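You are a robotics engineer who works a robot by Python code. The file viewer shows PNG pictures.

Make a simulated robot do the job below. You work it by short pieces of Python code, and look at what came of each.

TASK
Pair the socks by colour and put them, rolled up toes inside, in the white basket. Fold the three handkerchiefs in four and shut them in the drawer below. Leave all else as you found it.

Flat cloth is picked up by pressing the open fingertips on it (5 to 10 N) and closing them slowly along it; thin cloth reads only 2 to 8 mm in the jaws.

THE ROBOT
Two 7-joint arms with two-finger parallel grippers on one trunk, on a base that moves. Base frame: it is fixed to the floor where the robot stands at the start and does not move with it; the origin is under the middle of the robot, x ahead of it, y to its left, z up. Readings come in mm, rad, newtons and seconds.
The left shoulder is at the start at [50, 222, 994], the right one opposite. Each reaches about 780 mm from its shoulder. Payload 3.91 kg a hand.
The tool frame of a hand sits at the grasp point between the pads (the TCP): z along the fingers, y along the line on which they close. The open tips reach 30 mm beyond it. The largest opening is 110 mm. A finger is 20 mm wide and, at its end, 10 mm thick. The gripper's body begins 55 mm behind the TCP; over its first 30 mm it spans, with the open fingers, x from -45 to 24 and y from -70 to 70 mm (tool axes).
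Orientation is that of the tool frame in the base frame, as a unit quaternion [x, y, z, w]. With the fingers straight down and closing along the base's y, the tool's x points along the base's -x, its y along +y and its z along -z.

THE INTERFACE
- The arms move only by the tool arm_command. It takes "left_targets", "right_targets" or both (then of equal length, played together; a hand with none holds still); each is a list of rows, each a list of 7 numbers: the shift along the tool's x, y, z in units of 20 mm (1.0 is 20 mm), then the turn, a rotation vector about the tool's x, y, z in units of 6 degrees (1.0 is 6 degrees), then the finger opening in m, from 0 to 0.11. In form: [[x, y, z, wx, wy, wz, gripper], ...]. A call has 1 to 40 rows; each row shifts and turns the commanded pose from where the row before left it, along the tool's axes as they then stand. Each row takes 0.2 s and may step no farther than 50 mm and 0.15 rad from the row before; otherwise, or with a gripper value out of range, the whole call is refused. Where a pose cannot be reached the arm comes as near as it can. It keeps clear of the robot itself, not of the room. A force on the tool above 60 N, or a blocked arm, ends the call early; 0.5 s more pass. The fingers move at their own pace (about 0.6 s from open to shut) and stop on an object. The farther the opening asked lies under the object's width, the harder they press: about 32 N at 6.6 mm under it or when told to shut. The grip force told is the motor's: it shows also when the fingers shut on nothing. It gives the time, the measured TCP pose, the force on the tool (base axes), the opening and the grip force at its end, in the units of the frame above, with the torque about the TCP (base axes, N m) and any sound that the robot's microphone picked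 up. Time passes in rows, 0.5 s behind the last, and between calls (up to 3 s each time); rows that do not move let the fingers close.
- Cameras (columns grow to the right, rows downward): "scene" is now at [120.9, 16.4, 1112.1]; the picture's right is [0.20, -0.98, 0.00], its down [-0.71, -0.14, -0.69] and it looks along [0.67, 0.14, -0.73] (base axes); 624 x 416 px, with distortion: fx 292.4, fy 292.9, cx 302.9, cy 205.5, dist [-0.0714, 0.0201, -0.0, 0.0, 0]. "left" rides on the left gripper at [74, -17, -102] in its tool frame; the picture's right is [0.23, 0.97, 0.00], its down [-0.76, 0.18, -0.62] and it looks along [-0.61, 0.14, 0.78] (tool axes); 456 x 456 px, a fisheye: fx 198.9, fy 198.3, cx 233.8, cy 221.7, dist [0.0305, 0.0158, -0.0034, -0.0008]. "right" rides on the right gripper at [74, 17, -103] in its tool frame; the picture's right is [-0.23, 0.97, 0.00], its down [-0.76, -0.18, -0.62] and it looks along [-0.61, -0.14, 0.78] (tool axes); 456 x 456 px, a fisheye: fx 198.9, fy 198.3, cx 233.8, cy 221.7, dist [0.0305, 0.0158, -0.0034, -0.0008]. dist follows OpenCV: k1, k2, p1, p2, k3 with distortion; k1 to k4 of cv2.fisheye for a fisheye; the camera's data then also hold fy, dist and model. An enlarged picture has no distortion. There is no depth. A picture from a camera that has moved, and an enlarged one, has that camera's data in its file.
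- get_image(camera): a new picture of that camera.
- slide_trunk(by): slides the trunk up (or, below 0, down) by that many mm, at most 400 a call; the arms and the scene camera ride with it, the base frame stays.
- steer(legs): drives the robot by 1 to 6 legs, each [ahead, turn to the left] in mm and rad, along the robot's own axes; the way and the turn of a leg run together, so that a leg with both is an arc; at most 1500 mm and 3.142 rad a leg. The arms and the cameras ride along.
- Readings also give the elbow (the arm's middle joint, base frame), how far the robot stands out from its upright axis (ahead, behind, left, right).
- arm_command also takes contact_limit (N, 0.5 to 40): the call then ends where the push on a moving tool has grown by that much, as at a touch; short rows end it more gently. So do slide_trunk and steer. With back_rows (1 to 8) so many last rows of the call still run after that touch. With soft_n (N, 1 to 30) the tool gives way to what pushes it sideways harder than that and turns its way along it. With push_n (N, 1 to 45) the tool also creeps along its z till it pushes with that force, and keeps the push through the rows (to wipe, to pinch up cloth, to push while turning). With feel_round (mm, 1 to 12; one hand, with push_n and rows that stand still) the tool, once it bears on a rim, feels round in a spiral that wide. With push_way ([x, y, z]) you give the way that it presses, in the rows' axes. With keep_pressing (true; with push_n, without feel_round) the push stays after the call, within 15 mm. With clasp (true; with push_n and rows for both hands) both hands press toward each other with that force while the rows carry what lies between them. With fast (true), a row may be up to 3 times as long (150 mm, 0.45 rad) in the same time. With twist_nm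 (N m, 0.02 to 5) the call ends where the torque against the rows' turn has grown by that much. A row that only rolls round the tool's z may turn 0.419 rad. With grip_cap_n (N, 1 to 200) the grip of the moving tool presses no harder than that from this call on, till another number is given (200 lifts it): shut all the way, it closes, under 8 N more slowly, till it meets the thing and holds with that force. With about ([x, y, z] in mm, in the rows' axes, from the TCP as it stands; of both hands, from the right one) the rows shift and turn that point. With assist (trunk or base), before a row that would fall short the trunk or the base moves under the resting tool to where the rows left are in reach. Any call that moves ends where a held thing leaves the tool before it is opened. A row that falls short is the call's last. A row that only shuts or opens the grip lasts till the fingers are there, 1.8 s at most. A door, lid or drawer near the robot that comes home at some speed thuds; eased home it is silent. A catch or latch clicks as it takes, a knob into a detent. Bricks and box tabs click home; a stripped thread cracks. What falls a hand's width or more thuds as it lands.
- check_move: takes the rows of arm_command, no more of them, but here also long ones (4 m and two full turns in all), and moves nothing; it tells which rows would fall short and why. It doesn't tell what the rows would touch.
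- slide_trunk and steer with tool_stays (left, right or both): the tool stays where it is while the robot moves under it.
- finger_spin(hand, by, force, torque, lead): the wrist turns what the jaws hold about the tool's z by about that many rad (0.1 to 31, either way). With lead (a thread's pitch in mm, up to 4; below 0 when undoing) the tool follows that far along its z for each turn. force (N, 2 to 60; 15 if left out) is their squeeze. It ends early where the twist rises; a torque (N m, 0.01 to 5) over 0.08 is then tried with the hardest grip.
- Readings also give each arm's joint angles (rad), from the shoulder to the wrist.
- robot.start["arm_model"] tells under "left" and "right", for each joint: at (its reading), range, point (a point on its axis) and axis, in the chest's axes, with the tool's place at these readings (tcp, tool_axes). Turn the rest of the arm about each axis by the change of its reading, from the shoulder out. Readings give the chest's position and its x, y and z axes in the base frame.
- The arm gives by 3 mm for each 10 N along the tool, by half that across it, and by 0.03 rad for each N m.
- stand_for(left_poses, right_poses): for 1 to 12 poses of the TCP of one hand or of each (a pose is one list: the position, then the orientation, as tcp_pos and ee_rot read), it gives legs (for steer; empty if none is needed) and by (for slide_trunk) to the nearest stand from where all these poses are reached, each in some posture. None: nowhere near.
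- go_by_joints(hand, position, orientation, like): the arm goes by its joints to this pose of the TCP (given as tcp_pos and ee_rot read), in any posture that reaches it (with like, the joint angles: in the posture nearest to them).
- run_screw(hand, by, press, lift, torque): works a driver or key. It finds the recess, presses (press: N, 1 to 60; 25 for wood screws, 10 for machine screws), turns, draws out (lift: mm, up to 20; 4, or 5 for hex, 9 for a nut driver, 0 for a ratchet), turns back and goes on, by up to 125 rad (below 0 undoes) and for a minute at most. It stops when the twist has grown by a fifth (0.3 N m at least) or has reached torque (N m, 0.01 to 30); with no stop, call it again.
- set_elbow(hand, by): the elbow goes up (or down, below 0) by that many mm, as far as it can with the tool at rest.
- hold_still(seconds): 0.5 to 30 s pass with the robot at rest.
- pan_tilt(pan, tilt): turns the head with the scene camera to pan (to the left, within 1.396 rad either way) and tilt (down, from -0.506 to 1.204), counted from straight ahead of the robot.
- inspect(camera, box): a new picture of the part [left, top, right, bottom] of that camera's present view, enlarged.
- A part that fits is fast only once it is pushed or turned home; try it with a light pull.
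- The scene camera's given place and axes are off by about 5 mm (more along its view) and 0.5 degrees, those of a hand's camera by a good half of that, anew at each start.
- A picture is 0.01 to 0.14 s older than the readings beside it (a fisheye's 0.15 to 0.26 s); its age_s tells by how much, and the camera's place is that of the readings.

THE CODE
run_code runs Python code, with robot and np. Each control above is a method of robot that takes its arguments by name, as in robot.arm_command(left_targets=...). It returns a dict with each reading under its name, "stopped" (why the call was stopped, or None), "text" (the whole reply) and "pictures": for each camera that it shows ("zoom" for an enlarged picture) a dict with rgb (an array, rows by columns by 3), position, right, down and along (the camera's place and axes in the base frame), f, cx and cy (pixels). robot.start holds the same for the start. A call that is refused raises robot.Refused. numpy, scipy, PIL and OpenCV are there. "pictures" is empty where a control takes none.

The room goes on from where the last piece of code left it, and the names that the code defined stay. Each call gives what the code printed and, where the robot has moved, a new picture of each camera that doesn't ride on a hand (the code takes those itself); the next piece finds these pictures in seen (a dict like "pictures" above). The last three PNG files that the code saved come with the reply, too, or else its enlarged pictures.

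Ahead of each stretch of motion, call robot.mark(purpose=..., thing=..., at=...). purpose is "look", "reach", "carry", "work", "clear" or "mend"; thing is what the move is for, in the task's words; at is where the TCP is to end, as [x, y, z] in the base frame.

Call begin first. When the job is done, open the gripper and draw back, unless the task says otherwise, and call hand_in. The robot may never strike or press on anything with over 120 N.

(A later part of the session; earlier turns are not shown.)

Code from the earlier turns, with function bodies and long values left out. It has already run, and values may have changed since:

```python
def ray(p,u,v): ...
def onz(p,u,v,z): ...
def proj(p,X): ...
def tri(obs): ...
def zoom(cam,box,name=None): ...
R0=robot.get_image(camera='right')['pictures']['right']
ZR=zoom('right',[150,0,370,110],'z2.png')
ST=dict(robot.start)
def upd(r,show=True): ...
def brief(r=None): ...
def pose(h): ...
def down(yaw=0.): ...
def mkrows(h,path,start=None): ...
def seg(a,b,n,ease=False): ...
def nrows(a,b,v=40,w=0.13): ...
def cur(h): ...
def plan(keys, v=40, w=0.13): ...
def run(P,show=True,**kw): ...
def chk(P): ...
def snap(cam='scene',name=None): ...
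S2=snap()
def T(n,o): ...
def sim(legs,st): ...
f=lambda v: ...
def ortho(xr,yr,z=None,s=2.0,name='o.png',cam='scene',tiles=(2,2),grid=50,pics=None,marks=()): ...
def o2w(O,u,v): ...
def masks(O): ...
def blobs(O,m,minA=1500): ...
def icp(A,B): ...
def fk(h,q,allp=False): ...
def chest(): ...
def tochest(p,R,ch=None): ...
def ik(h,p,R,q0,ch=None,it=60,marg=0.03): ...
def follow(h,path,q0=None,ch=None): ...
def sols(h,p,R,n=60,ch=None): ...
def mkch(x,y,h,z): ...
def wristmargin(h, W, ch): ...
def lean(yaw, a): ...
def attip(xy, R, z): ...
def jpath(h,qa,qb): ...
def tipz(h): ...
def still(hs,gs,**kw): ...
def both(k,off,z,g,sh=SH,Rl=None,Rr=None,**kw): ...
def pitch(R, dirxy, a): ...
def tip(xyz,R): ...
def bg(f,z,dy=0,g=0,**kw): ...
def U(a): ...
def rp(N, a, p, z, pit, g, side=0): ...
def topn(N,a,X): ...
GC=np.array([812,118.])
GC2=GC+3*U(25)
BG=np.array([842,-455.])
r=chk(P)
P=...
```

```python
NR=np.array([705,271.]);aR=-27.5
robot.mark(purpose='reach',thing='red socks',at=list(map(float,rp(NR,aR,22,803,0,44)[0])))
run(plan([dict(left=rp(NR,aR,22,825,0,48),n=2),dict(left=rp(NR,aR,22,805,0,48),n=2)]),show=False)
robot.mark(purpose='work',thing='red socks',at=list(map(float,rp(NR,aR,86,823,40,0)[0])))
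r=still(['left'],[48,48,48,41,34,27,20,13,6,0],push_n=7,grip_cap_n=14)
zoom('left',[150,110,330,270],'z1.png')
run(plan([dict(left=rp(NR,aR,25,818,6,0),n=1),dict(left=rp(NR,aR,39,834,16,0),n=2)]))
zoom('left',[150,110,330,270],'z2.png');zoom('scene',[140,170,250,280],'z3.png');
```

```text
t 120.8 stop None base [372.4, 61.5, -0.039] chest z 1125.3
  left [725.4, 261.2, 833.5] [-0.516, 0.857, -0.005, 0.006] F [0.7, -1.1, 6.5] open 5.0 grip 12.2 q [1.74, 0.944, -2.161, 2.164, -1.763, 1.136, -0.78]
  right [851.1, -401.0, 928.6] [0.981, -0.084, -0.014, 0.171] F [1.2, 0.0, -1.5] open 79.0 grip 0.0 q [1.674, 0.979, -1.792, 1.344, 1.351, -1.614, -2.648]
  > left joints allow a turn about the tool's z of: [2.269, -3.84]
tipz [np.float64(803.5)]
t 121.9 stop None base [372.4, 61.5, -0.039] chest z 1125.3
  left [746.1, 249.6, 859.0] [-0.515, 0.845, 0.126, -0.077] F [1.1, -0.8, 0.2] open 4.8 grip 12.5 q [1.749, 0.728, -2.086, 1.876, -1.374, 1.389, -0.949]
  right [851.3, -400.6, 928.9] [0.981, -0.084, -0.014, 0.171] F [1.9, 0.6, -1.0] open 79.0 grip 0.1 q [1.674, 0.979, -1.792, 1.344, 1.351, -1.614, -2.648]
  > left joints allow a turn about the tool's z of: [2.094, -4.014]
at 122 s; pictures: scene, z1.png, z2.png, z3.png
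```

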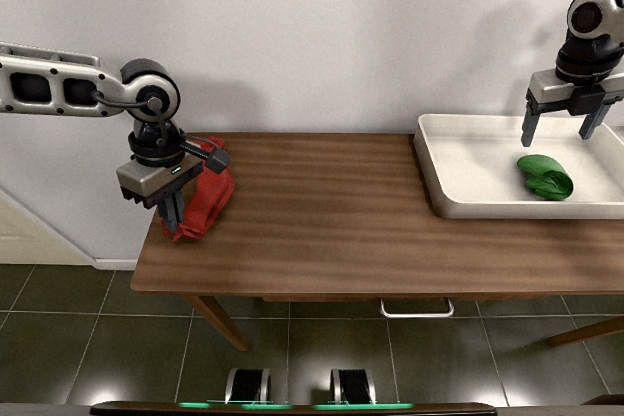

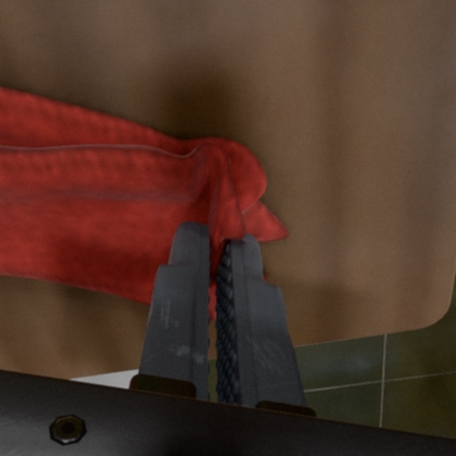

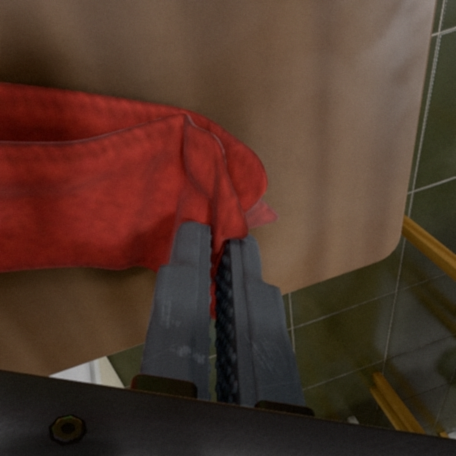

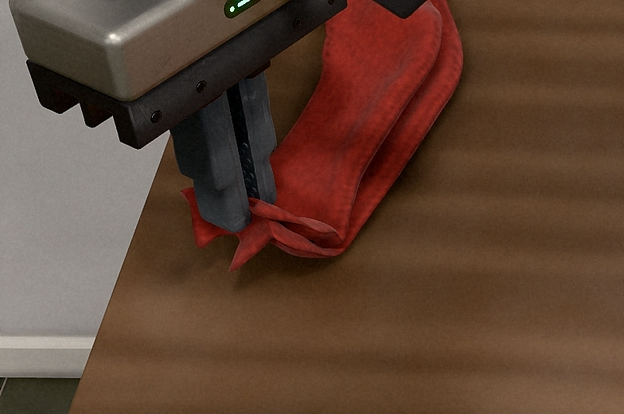

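```python
P=plan([dict(left=rp(NR,aR,63,836,28,0),n=2),dict(left=rp(NR,aR,85,823,40,0),n=2),dict(left=rp(NR,aR,86,823,40,18),n=2),dict(left=rp(NR,aR,104,840,36,22),n=2),dict(left=rp(NR,aR,85,862,18,30),n=3)])
run(P)
LB=snap('left');Zb=zoom('left',[170,110,350,270],'z2.png');Zs=zoom('scene',[140,150,260,260],'z3.png');
O=ortho((700,900),(140,310),z=810,s=4,pics=[LB,Zb],name='z1.png',grid=20,marks=[NR+p*U(aR) for p in(40,60,80,100)])
```

```text
t 125.0 stop None base [372.4, 61.5, -0.039] chest z 1126.1
  left [788.7, 227.0, 891.1] [-0.512, 0.845, 0.13, -0.08] F [0.1, -0.2, 0.6] open 30.2 grip 0.2 q [1.784, 0.606, -2.04, 1.682, -1.26, 1.471, -1.04]
  right [851.5, -400.9, 928.2] [0.982, -0.084, -0.015, 0.171] F [0.9, -1.8, -0.7] open 79.0 grip 0.1 q [1.672, 0.979, -1.792, 1.344, 1.351, -1.613, -2.648]
  > left joints allow a turn about the tool's z of: [1.92, -4.189]
at 125 s; pictures: scene, z2.png, z3.png, z1.png
```

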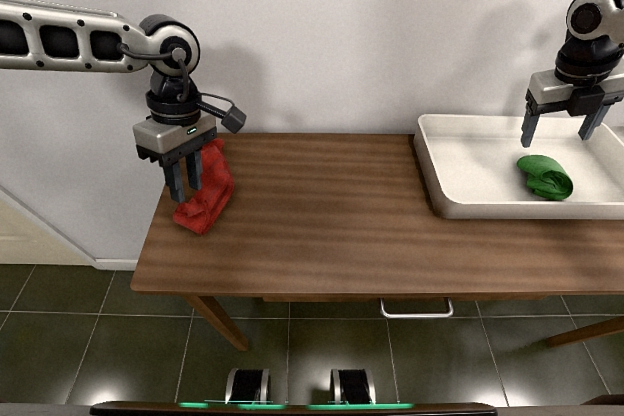

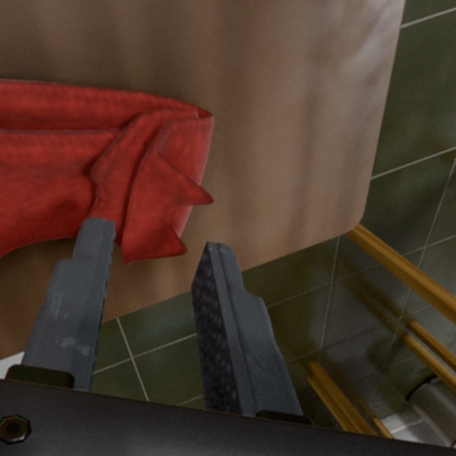

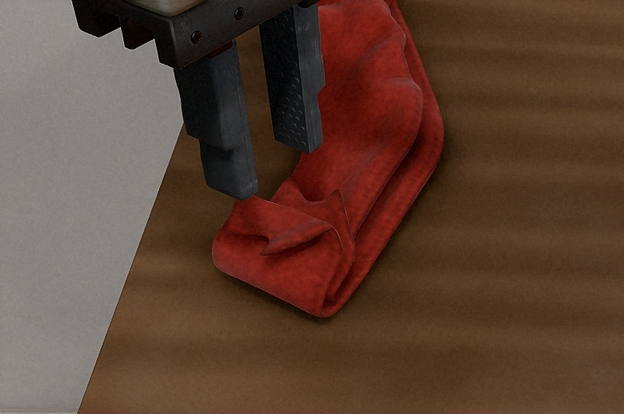

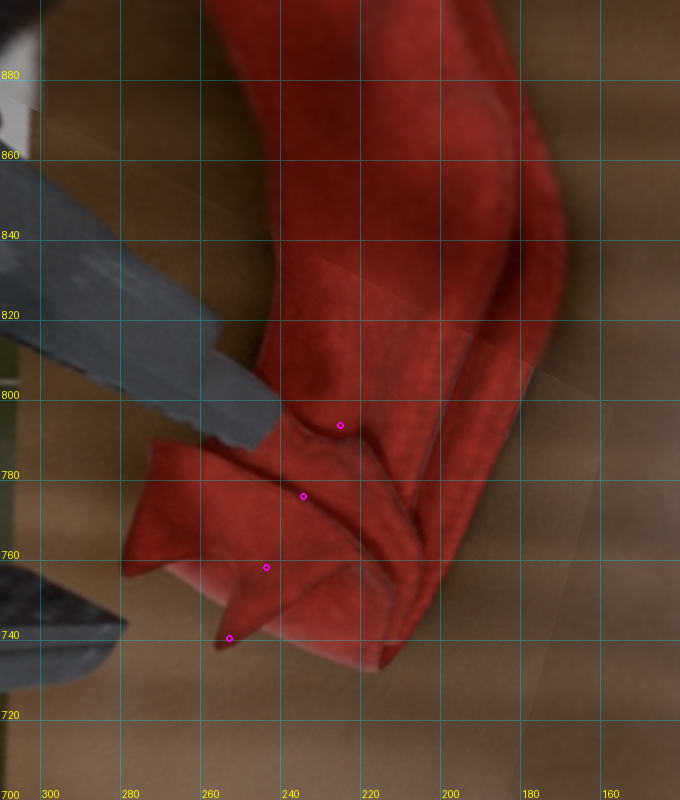

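```python
C0=np.array([746.5,243.]);a0=-27
P=plan([dict(left=rp(C0,a0,-16,846,-18,28),n=5),dict(left=rp(C0,a0,-14,824,-30,28),n=2),dict(left=rp(C0,a0,9,816,-30,28),n=2),dict(left=rp(C0,a0,10,814,-30,28),n=1)])
r=chk(P)
if 'every row' in r['text']:
    run(P,show=False)
    zoom('left',[160,110,340,270],'z1.png')
    run(plan([dict(left=rp(C0,a0,14,811,-30,16),n=2),dict(left=rp(C0,a0,17,808.5,-30,0),n=2),dict(left=rp(C0,a0,17,808.5,-30,0),n=2)]))
    zoom('left',[160,110,340,270],'z2.png');
```

```text
CHECK 10 every row is in reach
t 128.7 stop None base [372.4, 61.5, -0.039] chest z 1126.1
  left [748.6, 242.2, 835.1] [-0.507, 0.822, -0.219, 0.136] F [-3.0, -0.6, 0.7] open 4.9 grip 19.0 q [1.59, 1.121, -2.145, 2.34, -2.487, 0.892, -0.424]
  right [851.3, -400.8, 928.5] [0.981, -0.084, -0.014, 0.171] F [0.2, -0.7, -0.2] open 79.0 grip 0.0 q [1.672, 0.979, -1.792, 1.344, 1.351, -1.613, -2.648]
  > left joints allow a turn about the tool's z of: [2.793, -3.665]
at 129 s; pictures: scene, z1.png, z2.png
```

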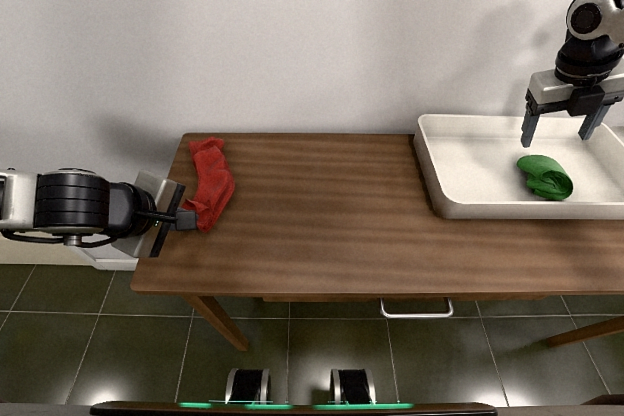

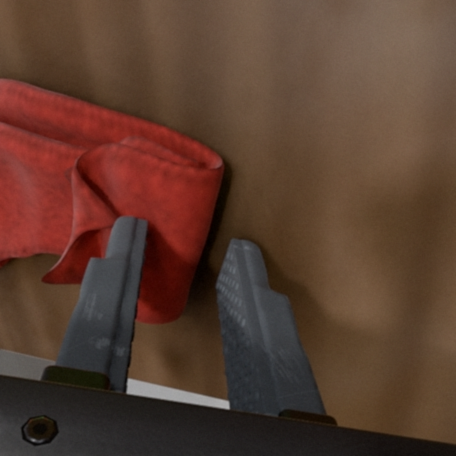

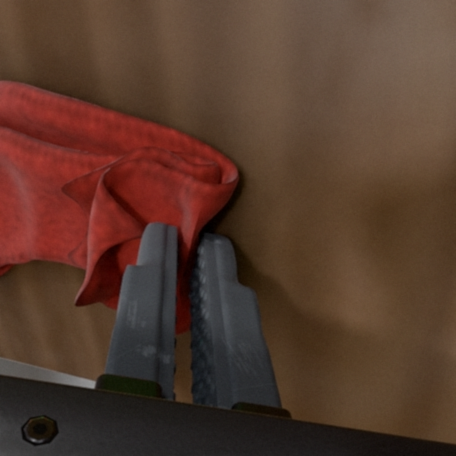

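```python
C1=C0+[-45,-12];E=C1+114*U(-16)
keys=[dict(left=rp(C0+[-20,-5],a0,17,816,-22,0),n=2),dict(left=rp(C1,a0,19,832,-10,0),n=2),dict(left=rp(C1,-20,42,853,6,0),n=3),dict(left=rp(C1,-17,78,849,24,0),n=3),
 dict(left=rp(C1+99*U(-16),-9,0,836,33,0),n=2),dict(left=rp(E,-6,0,821,33,0),n=2)]
P=plan(keys);r=chk(P)
if 'every row' in r['text']:
    run(P,show=False)
    zoom('scene',[140,150,260,260],'z1.png')
    run(plan([dict(left=rp(E,-6,4,823,33,24),n=3),dict(left=rp(E,-6,10,828,31,30),n=1),dict(left=rp(E,-6,18,856,22,34),n=2)]))
    LB=snap('left');Zb=zoom('left',[160,100,340,260]);Zs=zoom('scene',[140,140,260,250],'z3.png');
    O=ortho((710,960),(130,320),z=812,s=3.5,pics=[LB,Zb],name='z2.png',grid=20)
```

```text
CHECK 14 every row is in reach
t 133.6 stop None base [372.4, 61.5, -0.039] chest z 1125.5
  left [839.6, 196.1, 884.2] [-0.657, 0.73, 0.141, -0.125] F [0.7, 0.1, -0.3] open 34.4 grip 0.0 q [1.672, 0.44, -1.97, 1.29, -1.127, 1.548, -0.876]
  right [851.4, -400.7, 928.9] [0.981, -0.084, -0.014, 0.171] F [1.4, -0.4, -0.9] open 79.0 grip 0.0 q [1.674, 0.979, -1.792, 1.344, 1.353, -1.614, -2.648]
  > left joints allow a turn about the tool's z of: [2.094, -4.014]
at 134 s; pictures: scene, z1.png, z3.png, z2.png
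```

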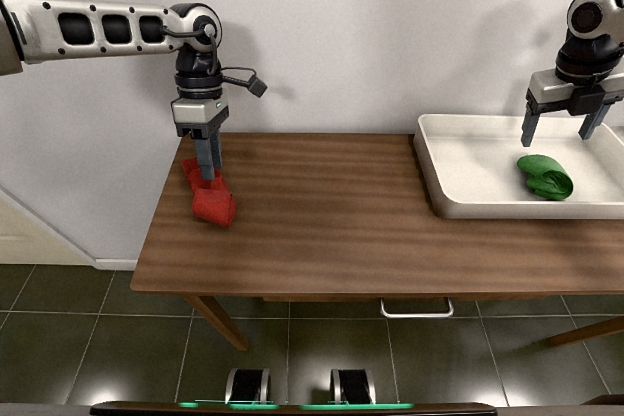

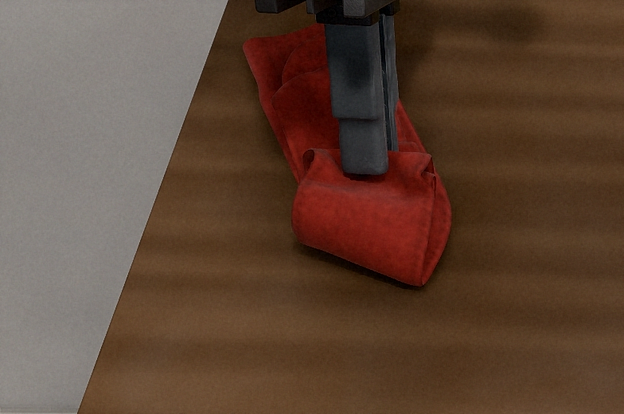

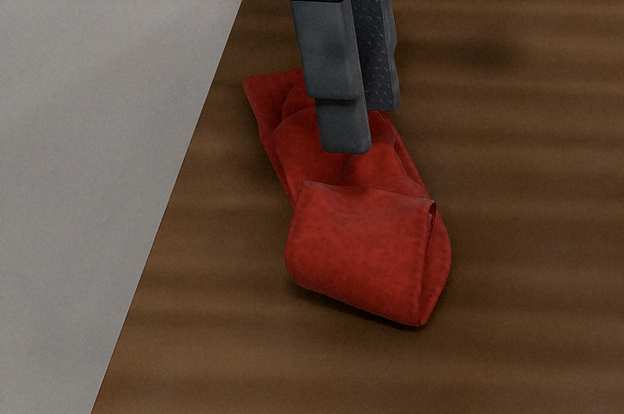

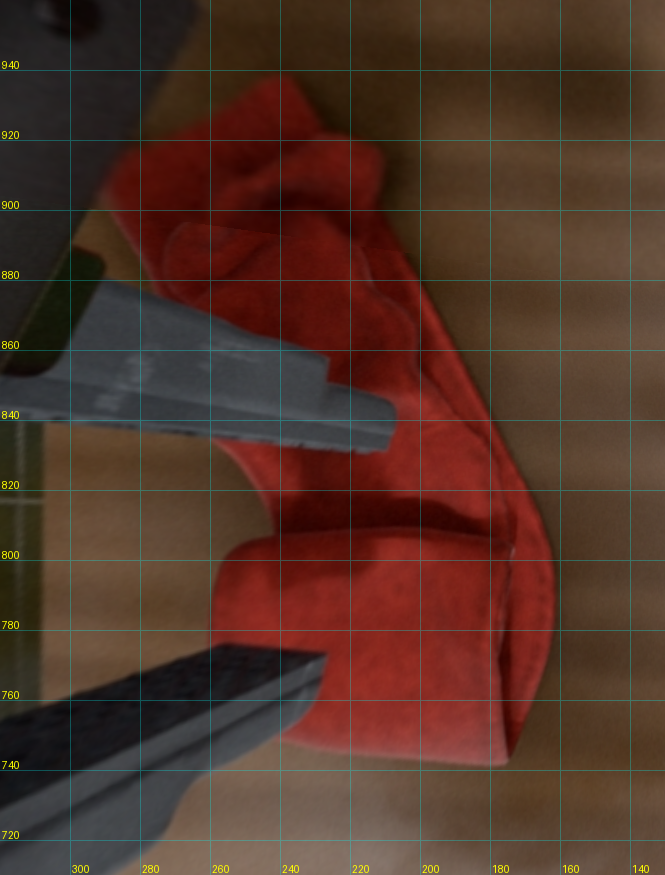

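```python
C0=np.array([748.,209.]);a0=-10
robot.mark(purpose='work',thing='red socks',at=list(map(float,rp([833,244],42,0,825,33,0)[0])))
P=plan([dict(left=rp(C0,a0,30,862,-8,34),n=4),dict(left=rp(C0,a0,4,838,-26,36),n=3),dict(left=rp(C0,a0,8,816.5,-30,36),n=2),dict(left=rp(C0,a0,15,812,-30,18),n=2),dict(left=rp(C0,a0,19,809.5,-30,0),n=2),dict(left=rp(C0,a0,19,809.5,-30,0),n=2)])
r=chk(P);assert 'every row' in r['text']
run(P)
zoom('left',[160,110,340,270],'z1.png')
C1=C0+[-45,-14]
keys=[dict(left=rp(C0+[-21,-6],a0,19,817,-22,0),n=2),dict(left=rp(C1,a0+6,21,835,-10,0),n=2),dict(left=rp(C1+45*U(12),12,0,860,6,0),n=3),dict(left=rp(C1+84*U(17),26,0,858,24,0),n=3)]
P=plan(keys);r=chk(P);assert 'every row' in r['text']
run(P)
Zb=zoom('left',[140,100,340,280]);Zs=zoom('scene',[150,150,270,260],'z3.png');
O=ortho((720,920),(140,320),z=806,s=3.5,pics=[snap('left'),Zb],name='z2.png',grid=20)
```

```text
CHECK 15 every row is in reach
t 137.1 stop None base [372.4, 61.5, -0.039] chest z 1125.4
  left [752.3, 207.9, 835.6] [-0.62, 0.739, -0.2, 0.168] F [-1.7, -1.7, -1.7] open 5.5 grip 23.4 q [1.646, 0.834, -2.203, 2.337, -2.543, 1.129, 0.127]
  right [851.3, -400.9, 928.4] [0.981, -0.084, -0.014, 0.171] F [1.4, 0.3, -1.3] open 79.0 grip 0.0 q [1.674, 0.979, -1.792, 1.344, 1.351, -1.614, -2.648]
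  > left joints allow a turn about the tool's z of: [3.316, -3.84]
CHECK 10 every row is in reach
t 140.0 stop None base [372.4, 61.5, -0.039] chest z 1125.4
  left [794.6, 224.2, 884.8] [0.831, -0.516, -0.111, 0.177] F [0.0, -1.2, -1.2] open 5.3 grip 12.3 q [1.66, 0.735, -1.92, 1.587, -1.093, 1.403, -0.335]
  right [851.3, -400.9, 928.5] [0.981, -0.084, -0.014, 0.171] F [1.4, 0.4, -0.7] open 79.0 grip 0.2 q [1.674, 0.979, -1.792, 1.344, 1.351, -1.614, -2.648]
  > left joints allow a turn about the tool's z of: [2.618, -3.491]
at 141 s; pictures: scene, z1.png, z3.png, z2.png
```

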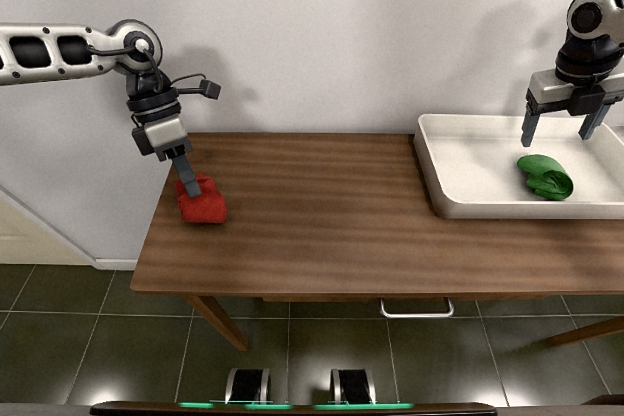

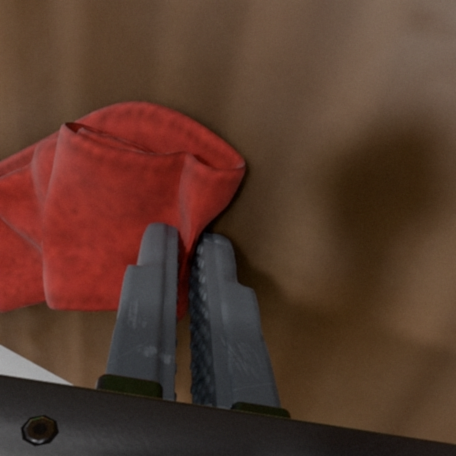

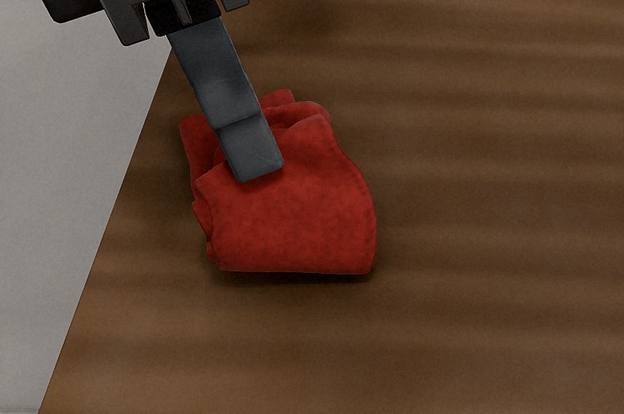

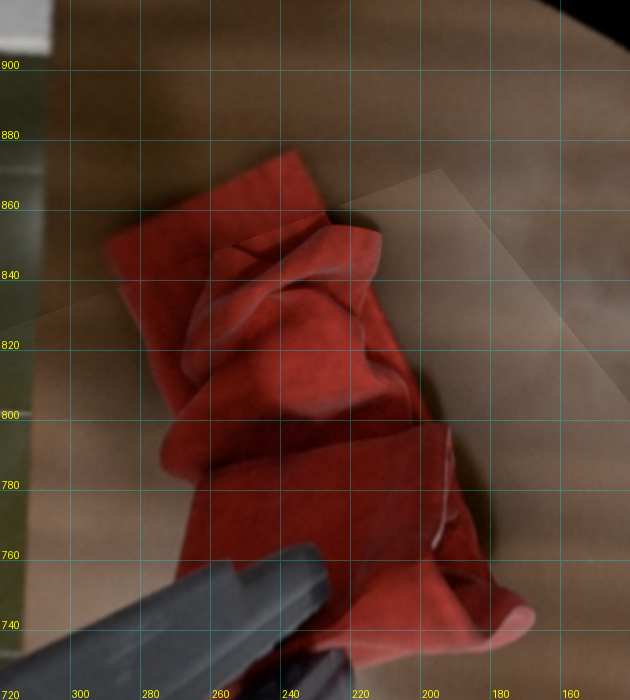

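```python
E=np.array([838,249.])
P=plan([dict(left=rp([803,230],32,0,863,31,0),n=2),dict(left=rp([824,241],38,0,850,33,0),n=2),dict(left=rp(E,42,0,826,33,0),n=2)])
r=chk(P);assert 'every row' in r['text']
run(P)
Zb=zoom('left',[140,100,340,280],'z1.png');Zs=zoom('scene',[150,150,270,260],'z3.png');
```

```text
CHECK 6 every row is in reach
t 145.7 stop None base [372.4, 61.5, -0.039] chest z 1125.7
  left [850.8, 261.3, 851.1] [0.875, -0.389, -0.117, 0.261] F [-1.2, 0.2, 1.6] open 5.3 grip 11.9 q [1.522, 0.677, -1.911, 1.148, -0.902, 1.454, -0.469]
  right [851.3, -400.9, 928.4] [0.981, -0.084, -0.014, 0.171] F [0.8, 0.2, -1.1] open 79.0 grip 0.0 q [1.672, 0.979, -1.792, 1.344, 1.351, -1.613, -2.648]
  > left joints allow a turn about the tool's z of: [2.618, -3.665]
at 146 s; pictures: scene, z1.png, z3.png
```

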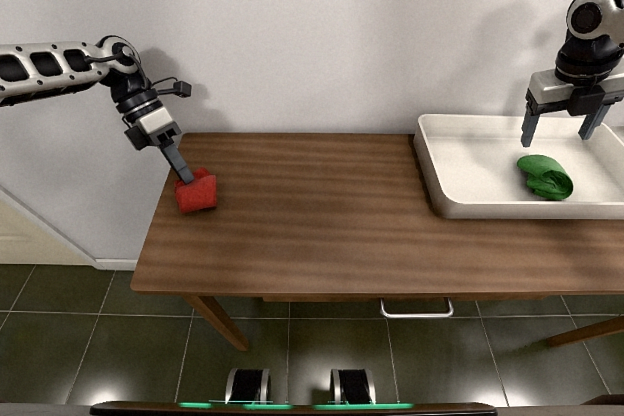

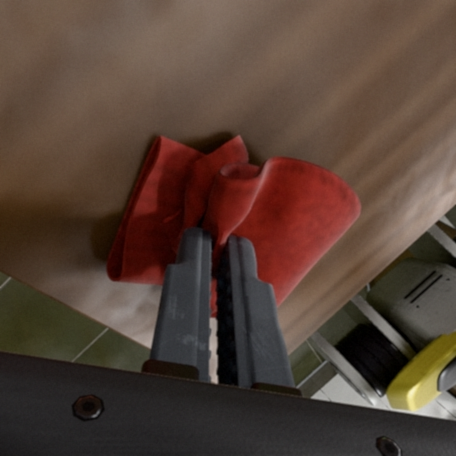

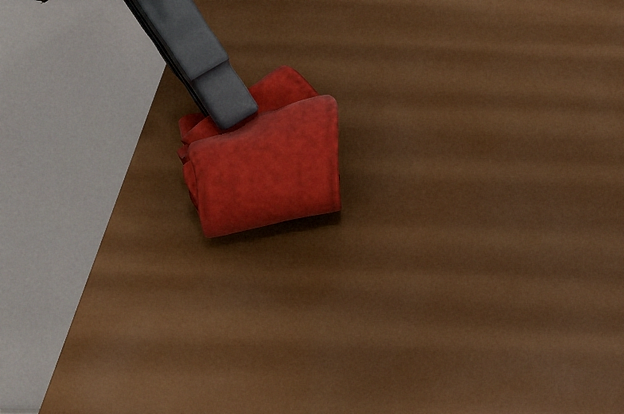

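```python
robot.mark(purpose='clear',thing='red socks',at=[860,270,890])
run(plan([dict(left=rp(E,42,3,825,33,22),n=3),dict(left=rp(E,42,10,831,31,28),n=1),dict(left=rp(E,42,22,864,22,34),n=2)]))
LB=snap('left');Zb=zoom('left',[150,100,330,260],'z2.png');Zs=zoom('scene',[165,160,235,225],'z3.png');
O=ortho((740,900),(160,320),z=812,s=4,pics=[LB,Zb],name='z1.png',grid=20)
```

```text
t 147.9 stop None base [372.4, 61.5, -0.039] chest z 1125.7
  left [862.1, 270.4, 892.5] [0.897, -0.399, -0.077, 0.171] F [0.4, -1.5, -1.5] open 34.3 grip 0.2 q [1.672, 0.728, -1.939, 1.312, -1.047, 1.412, -0.325]
  right [851.3, -400.9, 928.5] [0.981, -0.084, -0.014, 0.171] F [0.0, -0.2, -0.8] open 79.0 grip 0.1 q [1.674, 0.979, -1.792, 1.344, 1.351, -1.613, -2.648]
  > left joints allow a turn about the tool's z of: [2.618, -3.491]
at 148 s; pictures: scene, z2.png, z3.png, z1.png
```

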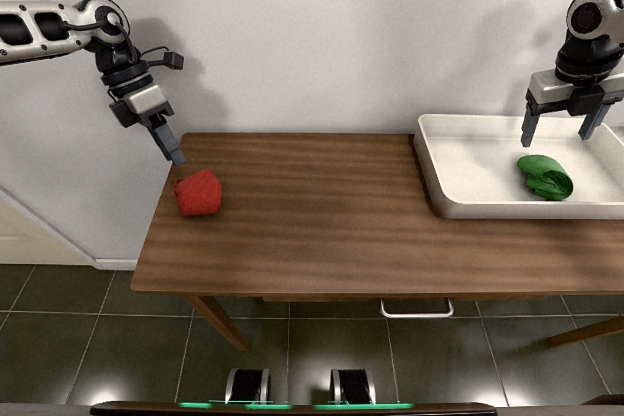

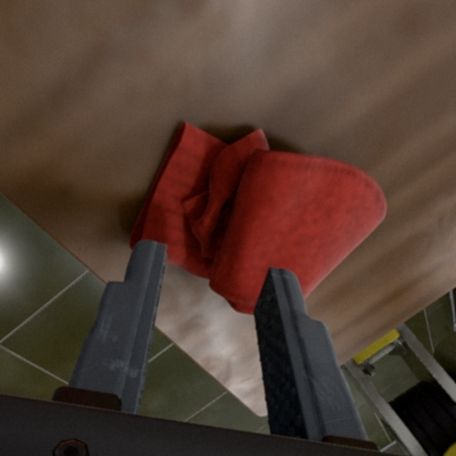

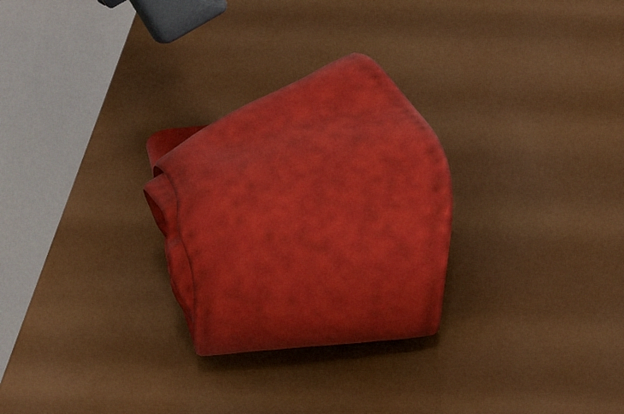

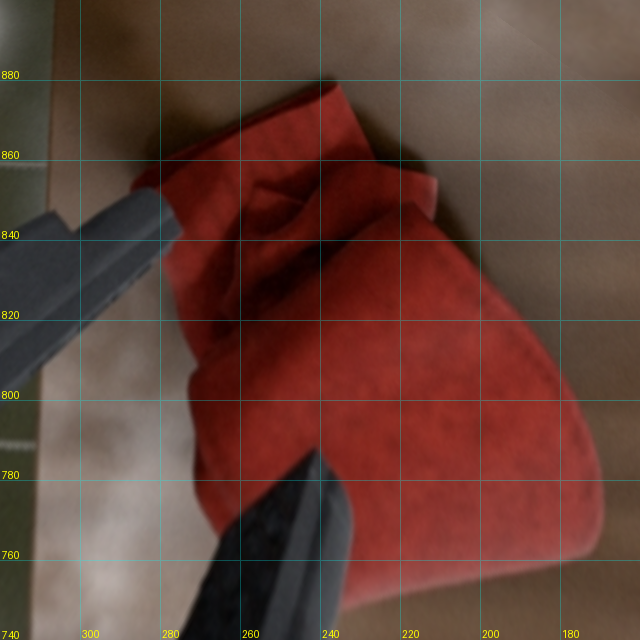

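```python
def rpl(N,a,p,z,pit,g,ln):
    R=pitch(lean(a+90,ln),U(a),-pit);xy=np.array(N,float)+p*U(a)
    return (tip([*xy,z+9*abs(np.sin(np.radians(ln)))],R),R,g)
RCn=np.array([818,238.])
for ln in(0,8,14):
    p_,R_,g_=rpl(RCn,26,0,803,0,110,ln);print(ln,wristmargin('right',p_-R_.apply([0,0,190]),chest()))
LPARK=(np.array([740,470,990.]),down(90),50)
robot.mark(purpose='reach',thing='red socks',at=list(map(float,rpl(RCn,26,0,803,0,110,14)[0])))
P=plan([dict(left=(np.array([820,400,960.]),down(110),40),right=rpl([830,-130],55,0,905,6,100,6),n=7),dict(left=LPARK,right=rpl([818,140],32,0,885,0,110,12),n=7),dict(right=rpl(RCn,26,0,866,0,110,14),n=3)])
r=chk(P);assert 'every row' in r['text']
run(P)
RB=snap('right');Zb=zoom('right',[130,80,330,260],'z2.png')
O=ortho((740,900),(160,320),z=806,s=4,pics=[RB,Zb],name='z1.png',grid=20,marks=[RCn+p*U(26)+s*U(116) for p in(-55,55,65) for s in(-10,10)])
```

```text
0 (np.float64(-0.31), 8)
8 (np.float64(-0.18), 17)
14 (np.float64(-0.11), 22)
CHECK 17 every row is in reach
t 152.1 stop None base [372.4, 61.5, -0.039] chest z 1124.9
  left [740.6, 470.4, 988.9] [-0.706, 0.708, -0.002, -0.003] F [-1.9, 0.6, -0.4] open 48.3 grip 0.0 q [2.1, 1.524, -1.934, 1.925, -1.484, 1.714, -1.129]
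  right [820.5, 231.9, 896.7] [0.842, -0.526, -0.106, -0.063] F [0.8, -0.4, 1.8] open 108.9 grip 0.2 q [1.466, -0.349, -1.573, 0.77, 1.684, -1.384, -0.97]
  > left joints allow a turn about the tool's z of: [1.745, -4.014]
  > right joints allow a turn about the tool's z of: [4.014, -1.92]
at 152 s; pictures: scene, z2.png, z1.png
```

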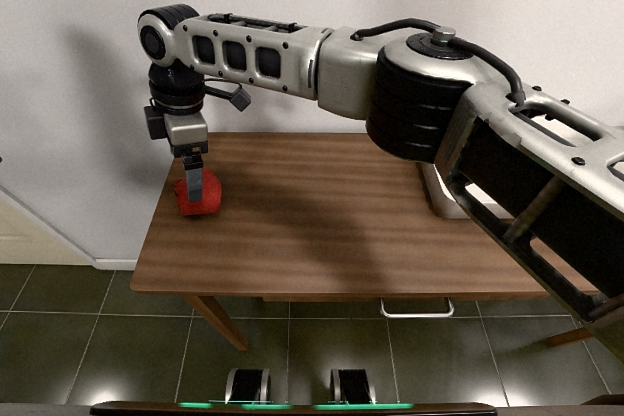

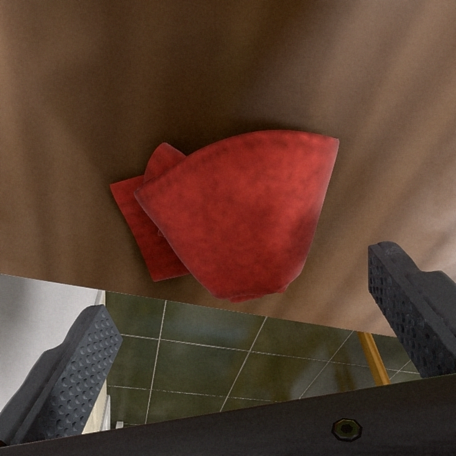

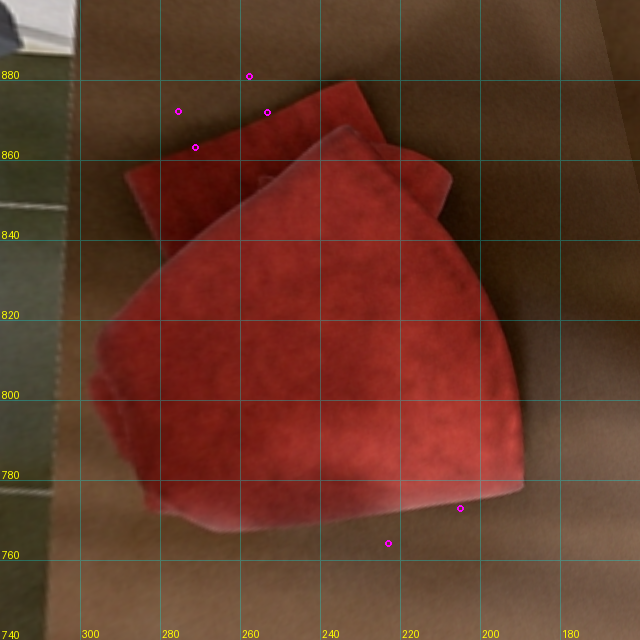

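```python
RC2=RCn+3*U(26)-3*U(116)
P=plan([dict(right=rpl(RC2,26,0,830,0,110,15),n=2),dict(right=rpl(RC2,26,0,802.5,0,110,16),n=2)])
r=chk(P);assert 'every row' in r['text']
run(P,show=False)
zoom('right',[100,80,360,280],'z2.png')
P=plan([dict(right=rpl(RC2,26,-12,802.5,0,80,16),n=3),dict(right=rpl(RC2,26,-14,803,0,30,16),n=4),dict(right=rpl(RC2,26,-14,803,0,0,16),n=2),dict(right=rpl(RC2,26,-14,803,0,0,16),n=1)])
run(P,grip_cap_n=6)
zoom('right',[130,80,330,280],'z1.png');zoom('scene',[150,150,260,250],'z3.png');
```

```text
CHECK 4 every row is in reach
t 165.3 stop None base [372.4, 61.5, -0.039] chest z 1124.8
  left [740.5, 470.5, 988.8] [-0.706, 0.708, -0.002, -0.003] F [-2.0, 0.6, -0.5] open 48.3 grip 0.1 q [2.1, 1.524, -1.934, 1.925, -1.484, 1.714, -1.127]
  right [813.2, 223.0, 833.1] [0.839, -0.526, -0.116, -0.08] F [-0.9, 0.9, 1.5] open 22.8 grip 4.9 q [1.349, -0.286, -1.648, 0.841, 1.648, -1.243, -0.97]
  > right joints allow a turn about the tool's z of: [4.014, -1.92]
at 165 s; pictures: scene, z2.png, z1.png, z3.png
```

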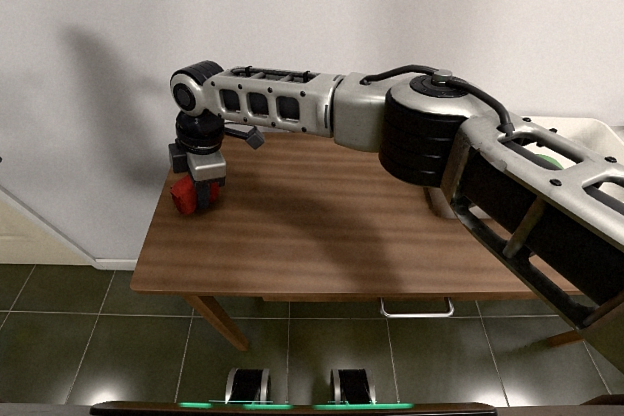

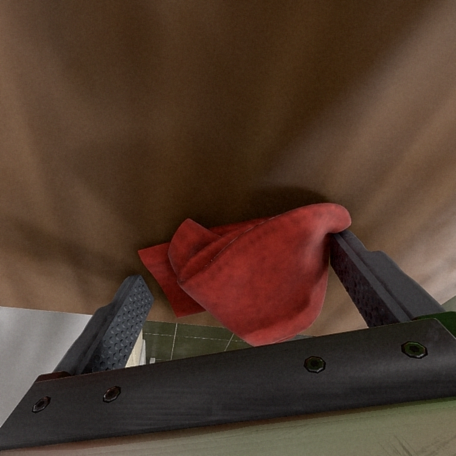

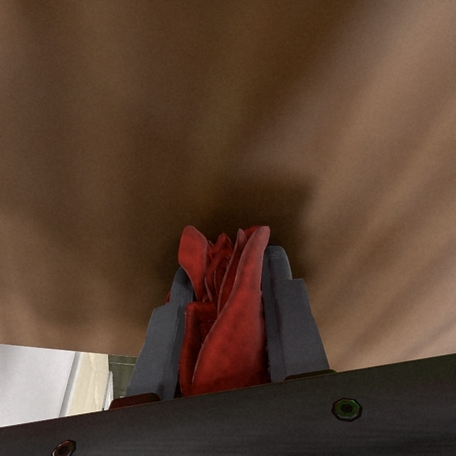

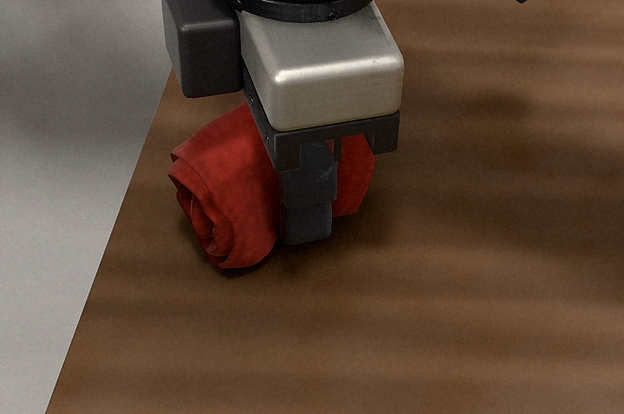

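```python
brief()
BR=np.array([848,-335.])
robot.mark(purpose='carry',thing='red socks',at=list(map(float,rp(BR,80,0,820,30,0)[0])))
P=plan([dict(right=rpl([806,205],27,0,832,0,0,14),n=2),dict(right=rpl([812,90],34,0,895,2,0,8),n=4),dict(right=rpl([835,-200],62,0,905,14,0,3),n=8),dict(right=rp([846,-312],78,0,880,26,0),n=4),dict(right=rp(BR,80,0,840,30,0),n=2),dict(right=rp(BR,80,0,822,30,0),n=1)])
r=chk(P)
if 'every row' in r['text']:
    run(P)
    zoom('right',[130,80,330,280],'z1.png');zoom('scene',[440,110,600,230],'z3.png');
```

```text
t 165.3 stop None base [372.4, 61.5, -0.039] chest z 1124.8
  left [740.5, 470.5, 988.8] [-0.706, 0.708, -0.002, -0.003] F [-2.0, 0.6, -0.5] open 48.3 grip 0.1 q [2.1, 1.524, -1.934, 1.925, -1.484, 1.714, -1.127]
  right [813.2, 223.0, 833.1] [0.839, -0.526, -0.116, -0.08] F [-0.9, 0.9, 1.5] open 22.8 grip 4.9 q [1.349, -0.286, -1.648, 0.841, 1.648, -1.243, -0.97]
  > right joints allow a turn about the tool's z of: [4.014, -1.92]
CHECK 21 every row is in reach
t 169.9 stop None base [372.4, 61.5, -0.039] chest z 1123.0
  left [740.6, 470.4, 988.9] [-0.706, 0.708, -0.002, -0.003] F [-1.8, -0.1, -1.0] open 48.3 grip 0.0 q [2.101, 1.522, -1.93, 1.923, -1.482, 1.717, -1.127]
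  right [851.0, -320.8, 849.3] [0.961, -0.085, -0.024, 0.261] F [1.3, -0.4, 0.3] open 20.2 grip 4.4 q [1.559, 0.754, -1.923, 1.401, 1.257, -1.6, -2.306]
  > right joints allow a turn about the tool's z of: [5.411, -0.698]
at 171 s; pictures: scene, z1.png, z3.png
```

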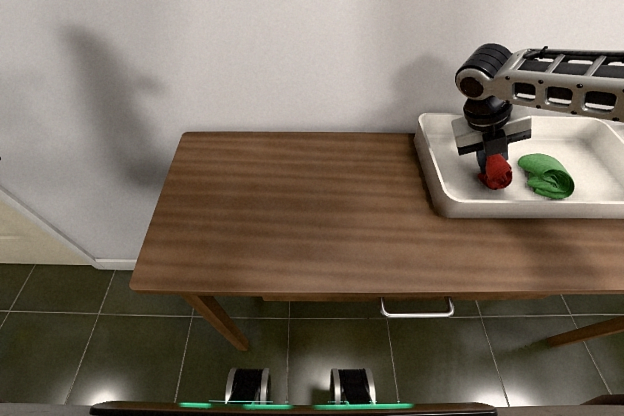

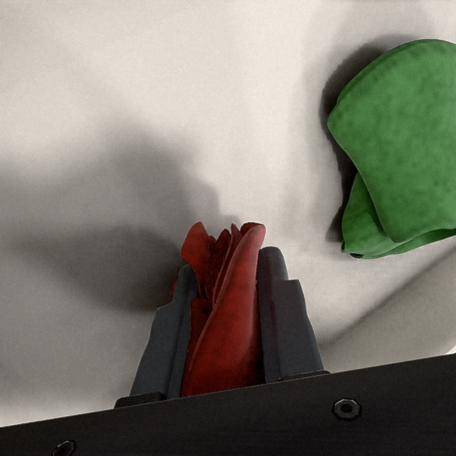

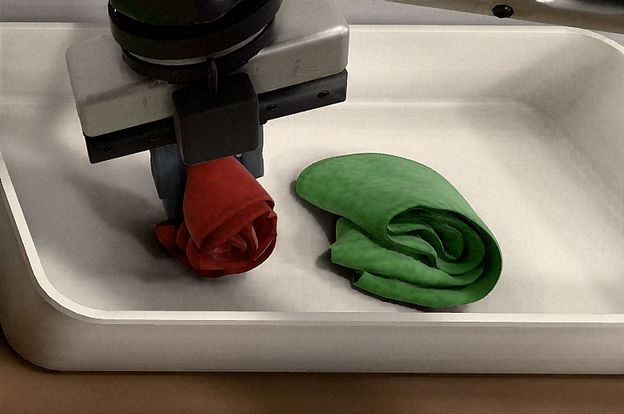

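```python
robot.mark(purpose='clear',thing='red socks',at=list(map(float,rp(BR,80,35,900,20,0)[0])))
P=plan([dict(right=rp(BR,80,3,819,30,30),n=2),dict(right=rp(BR,80,7,828,30,62),n=3),dict(right=rp(BR,80,14,842,29,72),n=2),dict(right=rp(BR,80,35,905,18,80),n=3)])
run(P)
zoom('right',[130,80,330,280],'z1.png');zoom('scene',[455,130,565,215],'z3.png');
```

```text
t 173.1 stop None base [372.4, 61.5, -0.039] chest z 1125.3
  left [740.6, 470.5, 988.8] [-0.706, 0.708, -0.002, -0.003] F [-2.2, -0.2, -0.6] open 48.3 grip 0.1 q [2.098, 1.524, -1.934, 1.925, -1.485, 1.712, -1.129]
  right [855.2, -290.8, 934.3] [0.984, -0.084, -0.014, 0.155] F [0.7, -0.9, -0.8] open 79.8 grip 0.1 q [1.691, 0.831, -1.785, 1.484, 1.44, -1.672, -2.372]
  > right joints allow a turn about the tool's z of: [5.411, -0.524]
at 173 s; pictures: scene, z1.png, z3.png
```

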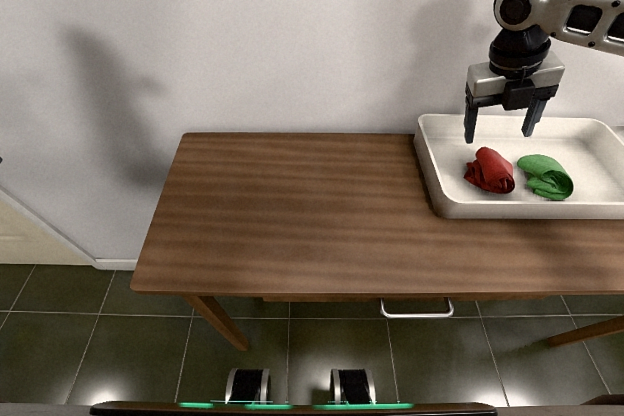

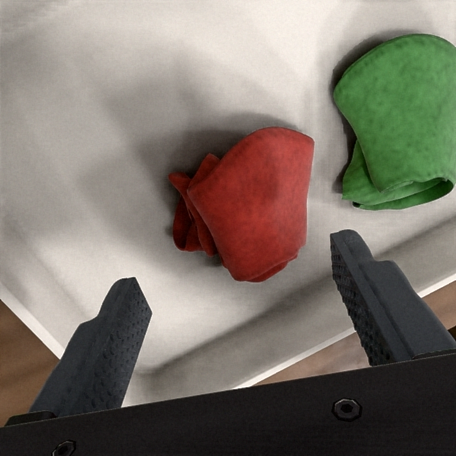

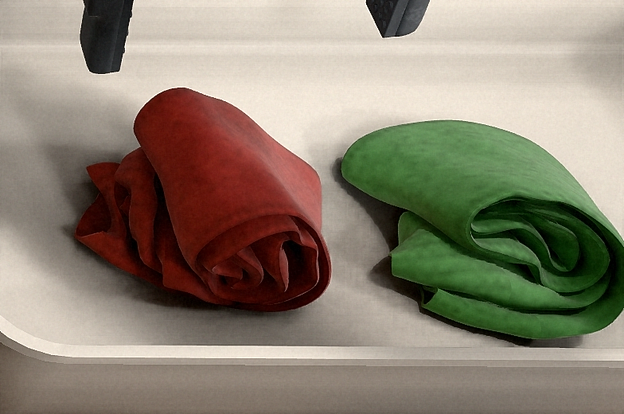

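```python
robot.mark(purpose='look',thing='handkerchiefs',at=ST['right_tcp_pos'])
upd(robot.pan_tilt(pan=-1.0,tilt=0.6),show=False)
S4=snap()
O=ortho((580,1000),(-1060,-540),z=808,s=2,tiles=(2,2),name='z1.png')
uv=proj(S4,[[x,y,810] for x in(640,960) for y in(-580,-1010)]);print(uv)
Zh=zoom('scene',[int(uv[:,0].min()),int(uv[:,1].min()-15),int(uv[:,0].max()),int(uv[:,1].max())],'z2.png')
```

```text
[[353.51017432 223.70825344]
 [399.15960232 159.44409399]
 [252.54389407 189.87973808]
 [319.93966114 141.57867264]]
at 175 s; pictures: scene, z1.png, z2.png
```

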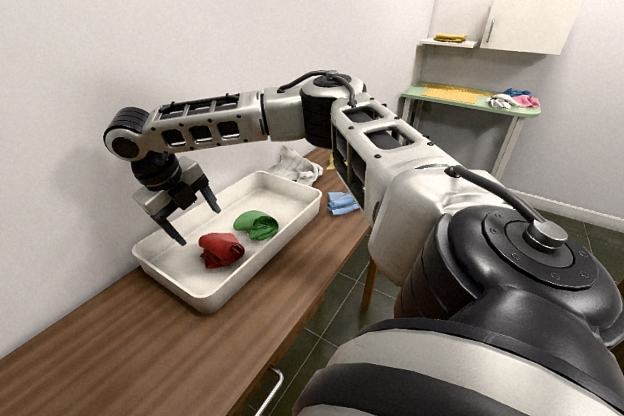

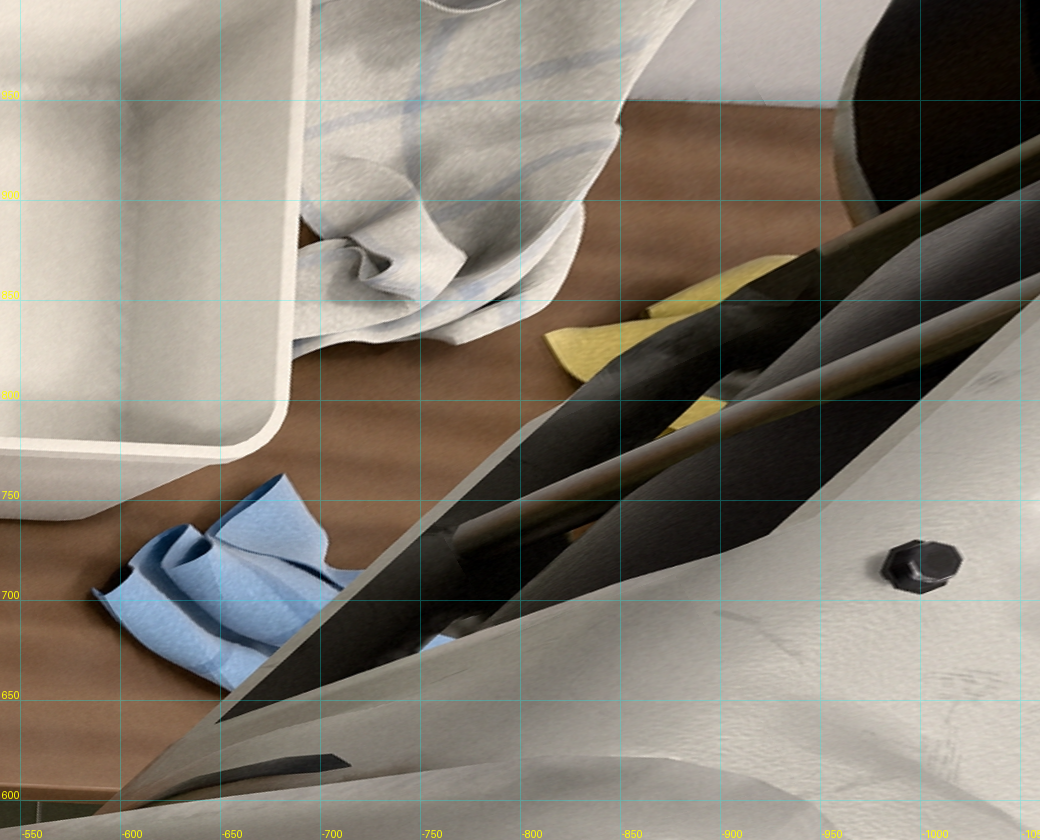

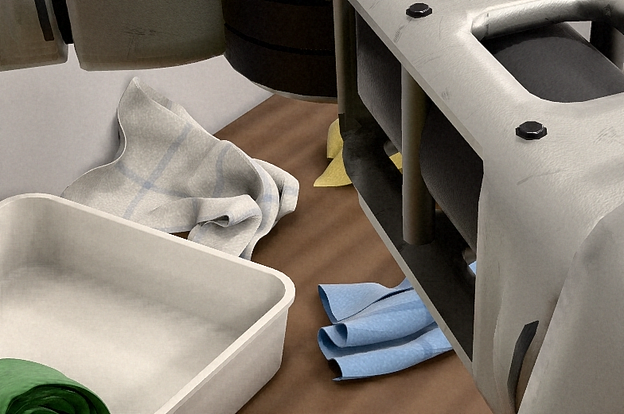

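```python
O=ortho((-900,1100),(-2000,1200),z=0,s=0.35,pics=[R0],name='z1.png',grid=200)
O=ortho((-900,1100),(-2000,1200),z=0,s=0.35,pics=[S2],name='z2.png',grid=200)
print(np.round(onz(ZR,50,42,0)),np.round(onz(ZR,80,5,0)),np.round(onz(ZR,0,30,0)))
snap('left','l.png');
```

```text
[ -255. -1148.     0.] [-291. -899.    0.] [ -335. -1352.     0.]
at 175 s; pictures: z1.png, z2.png, l.png
```

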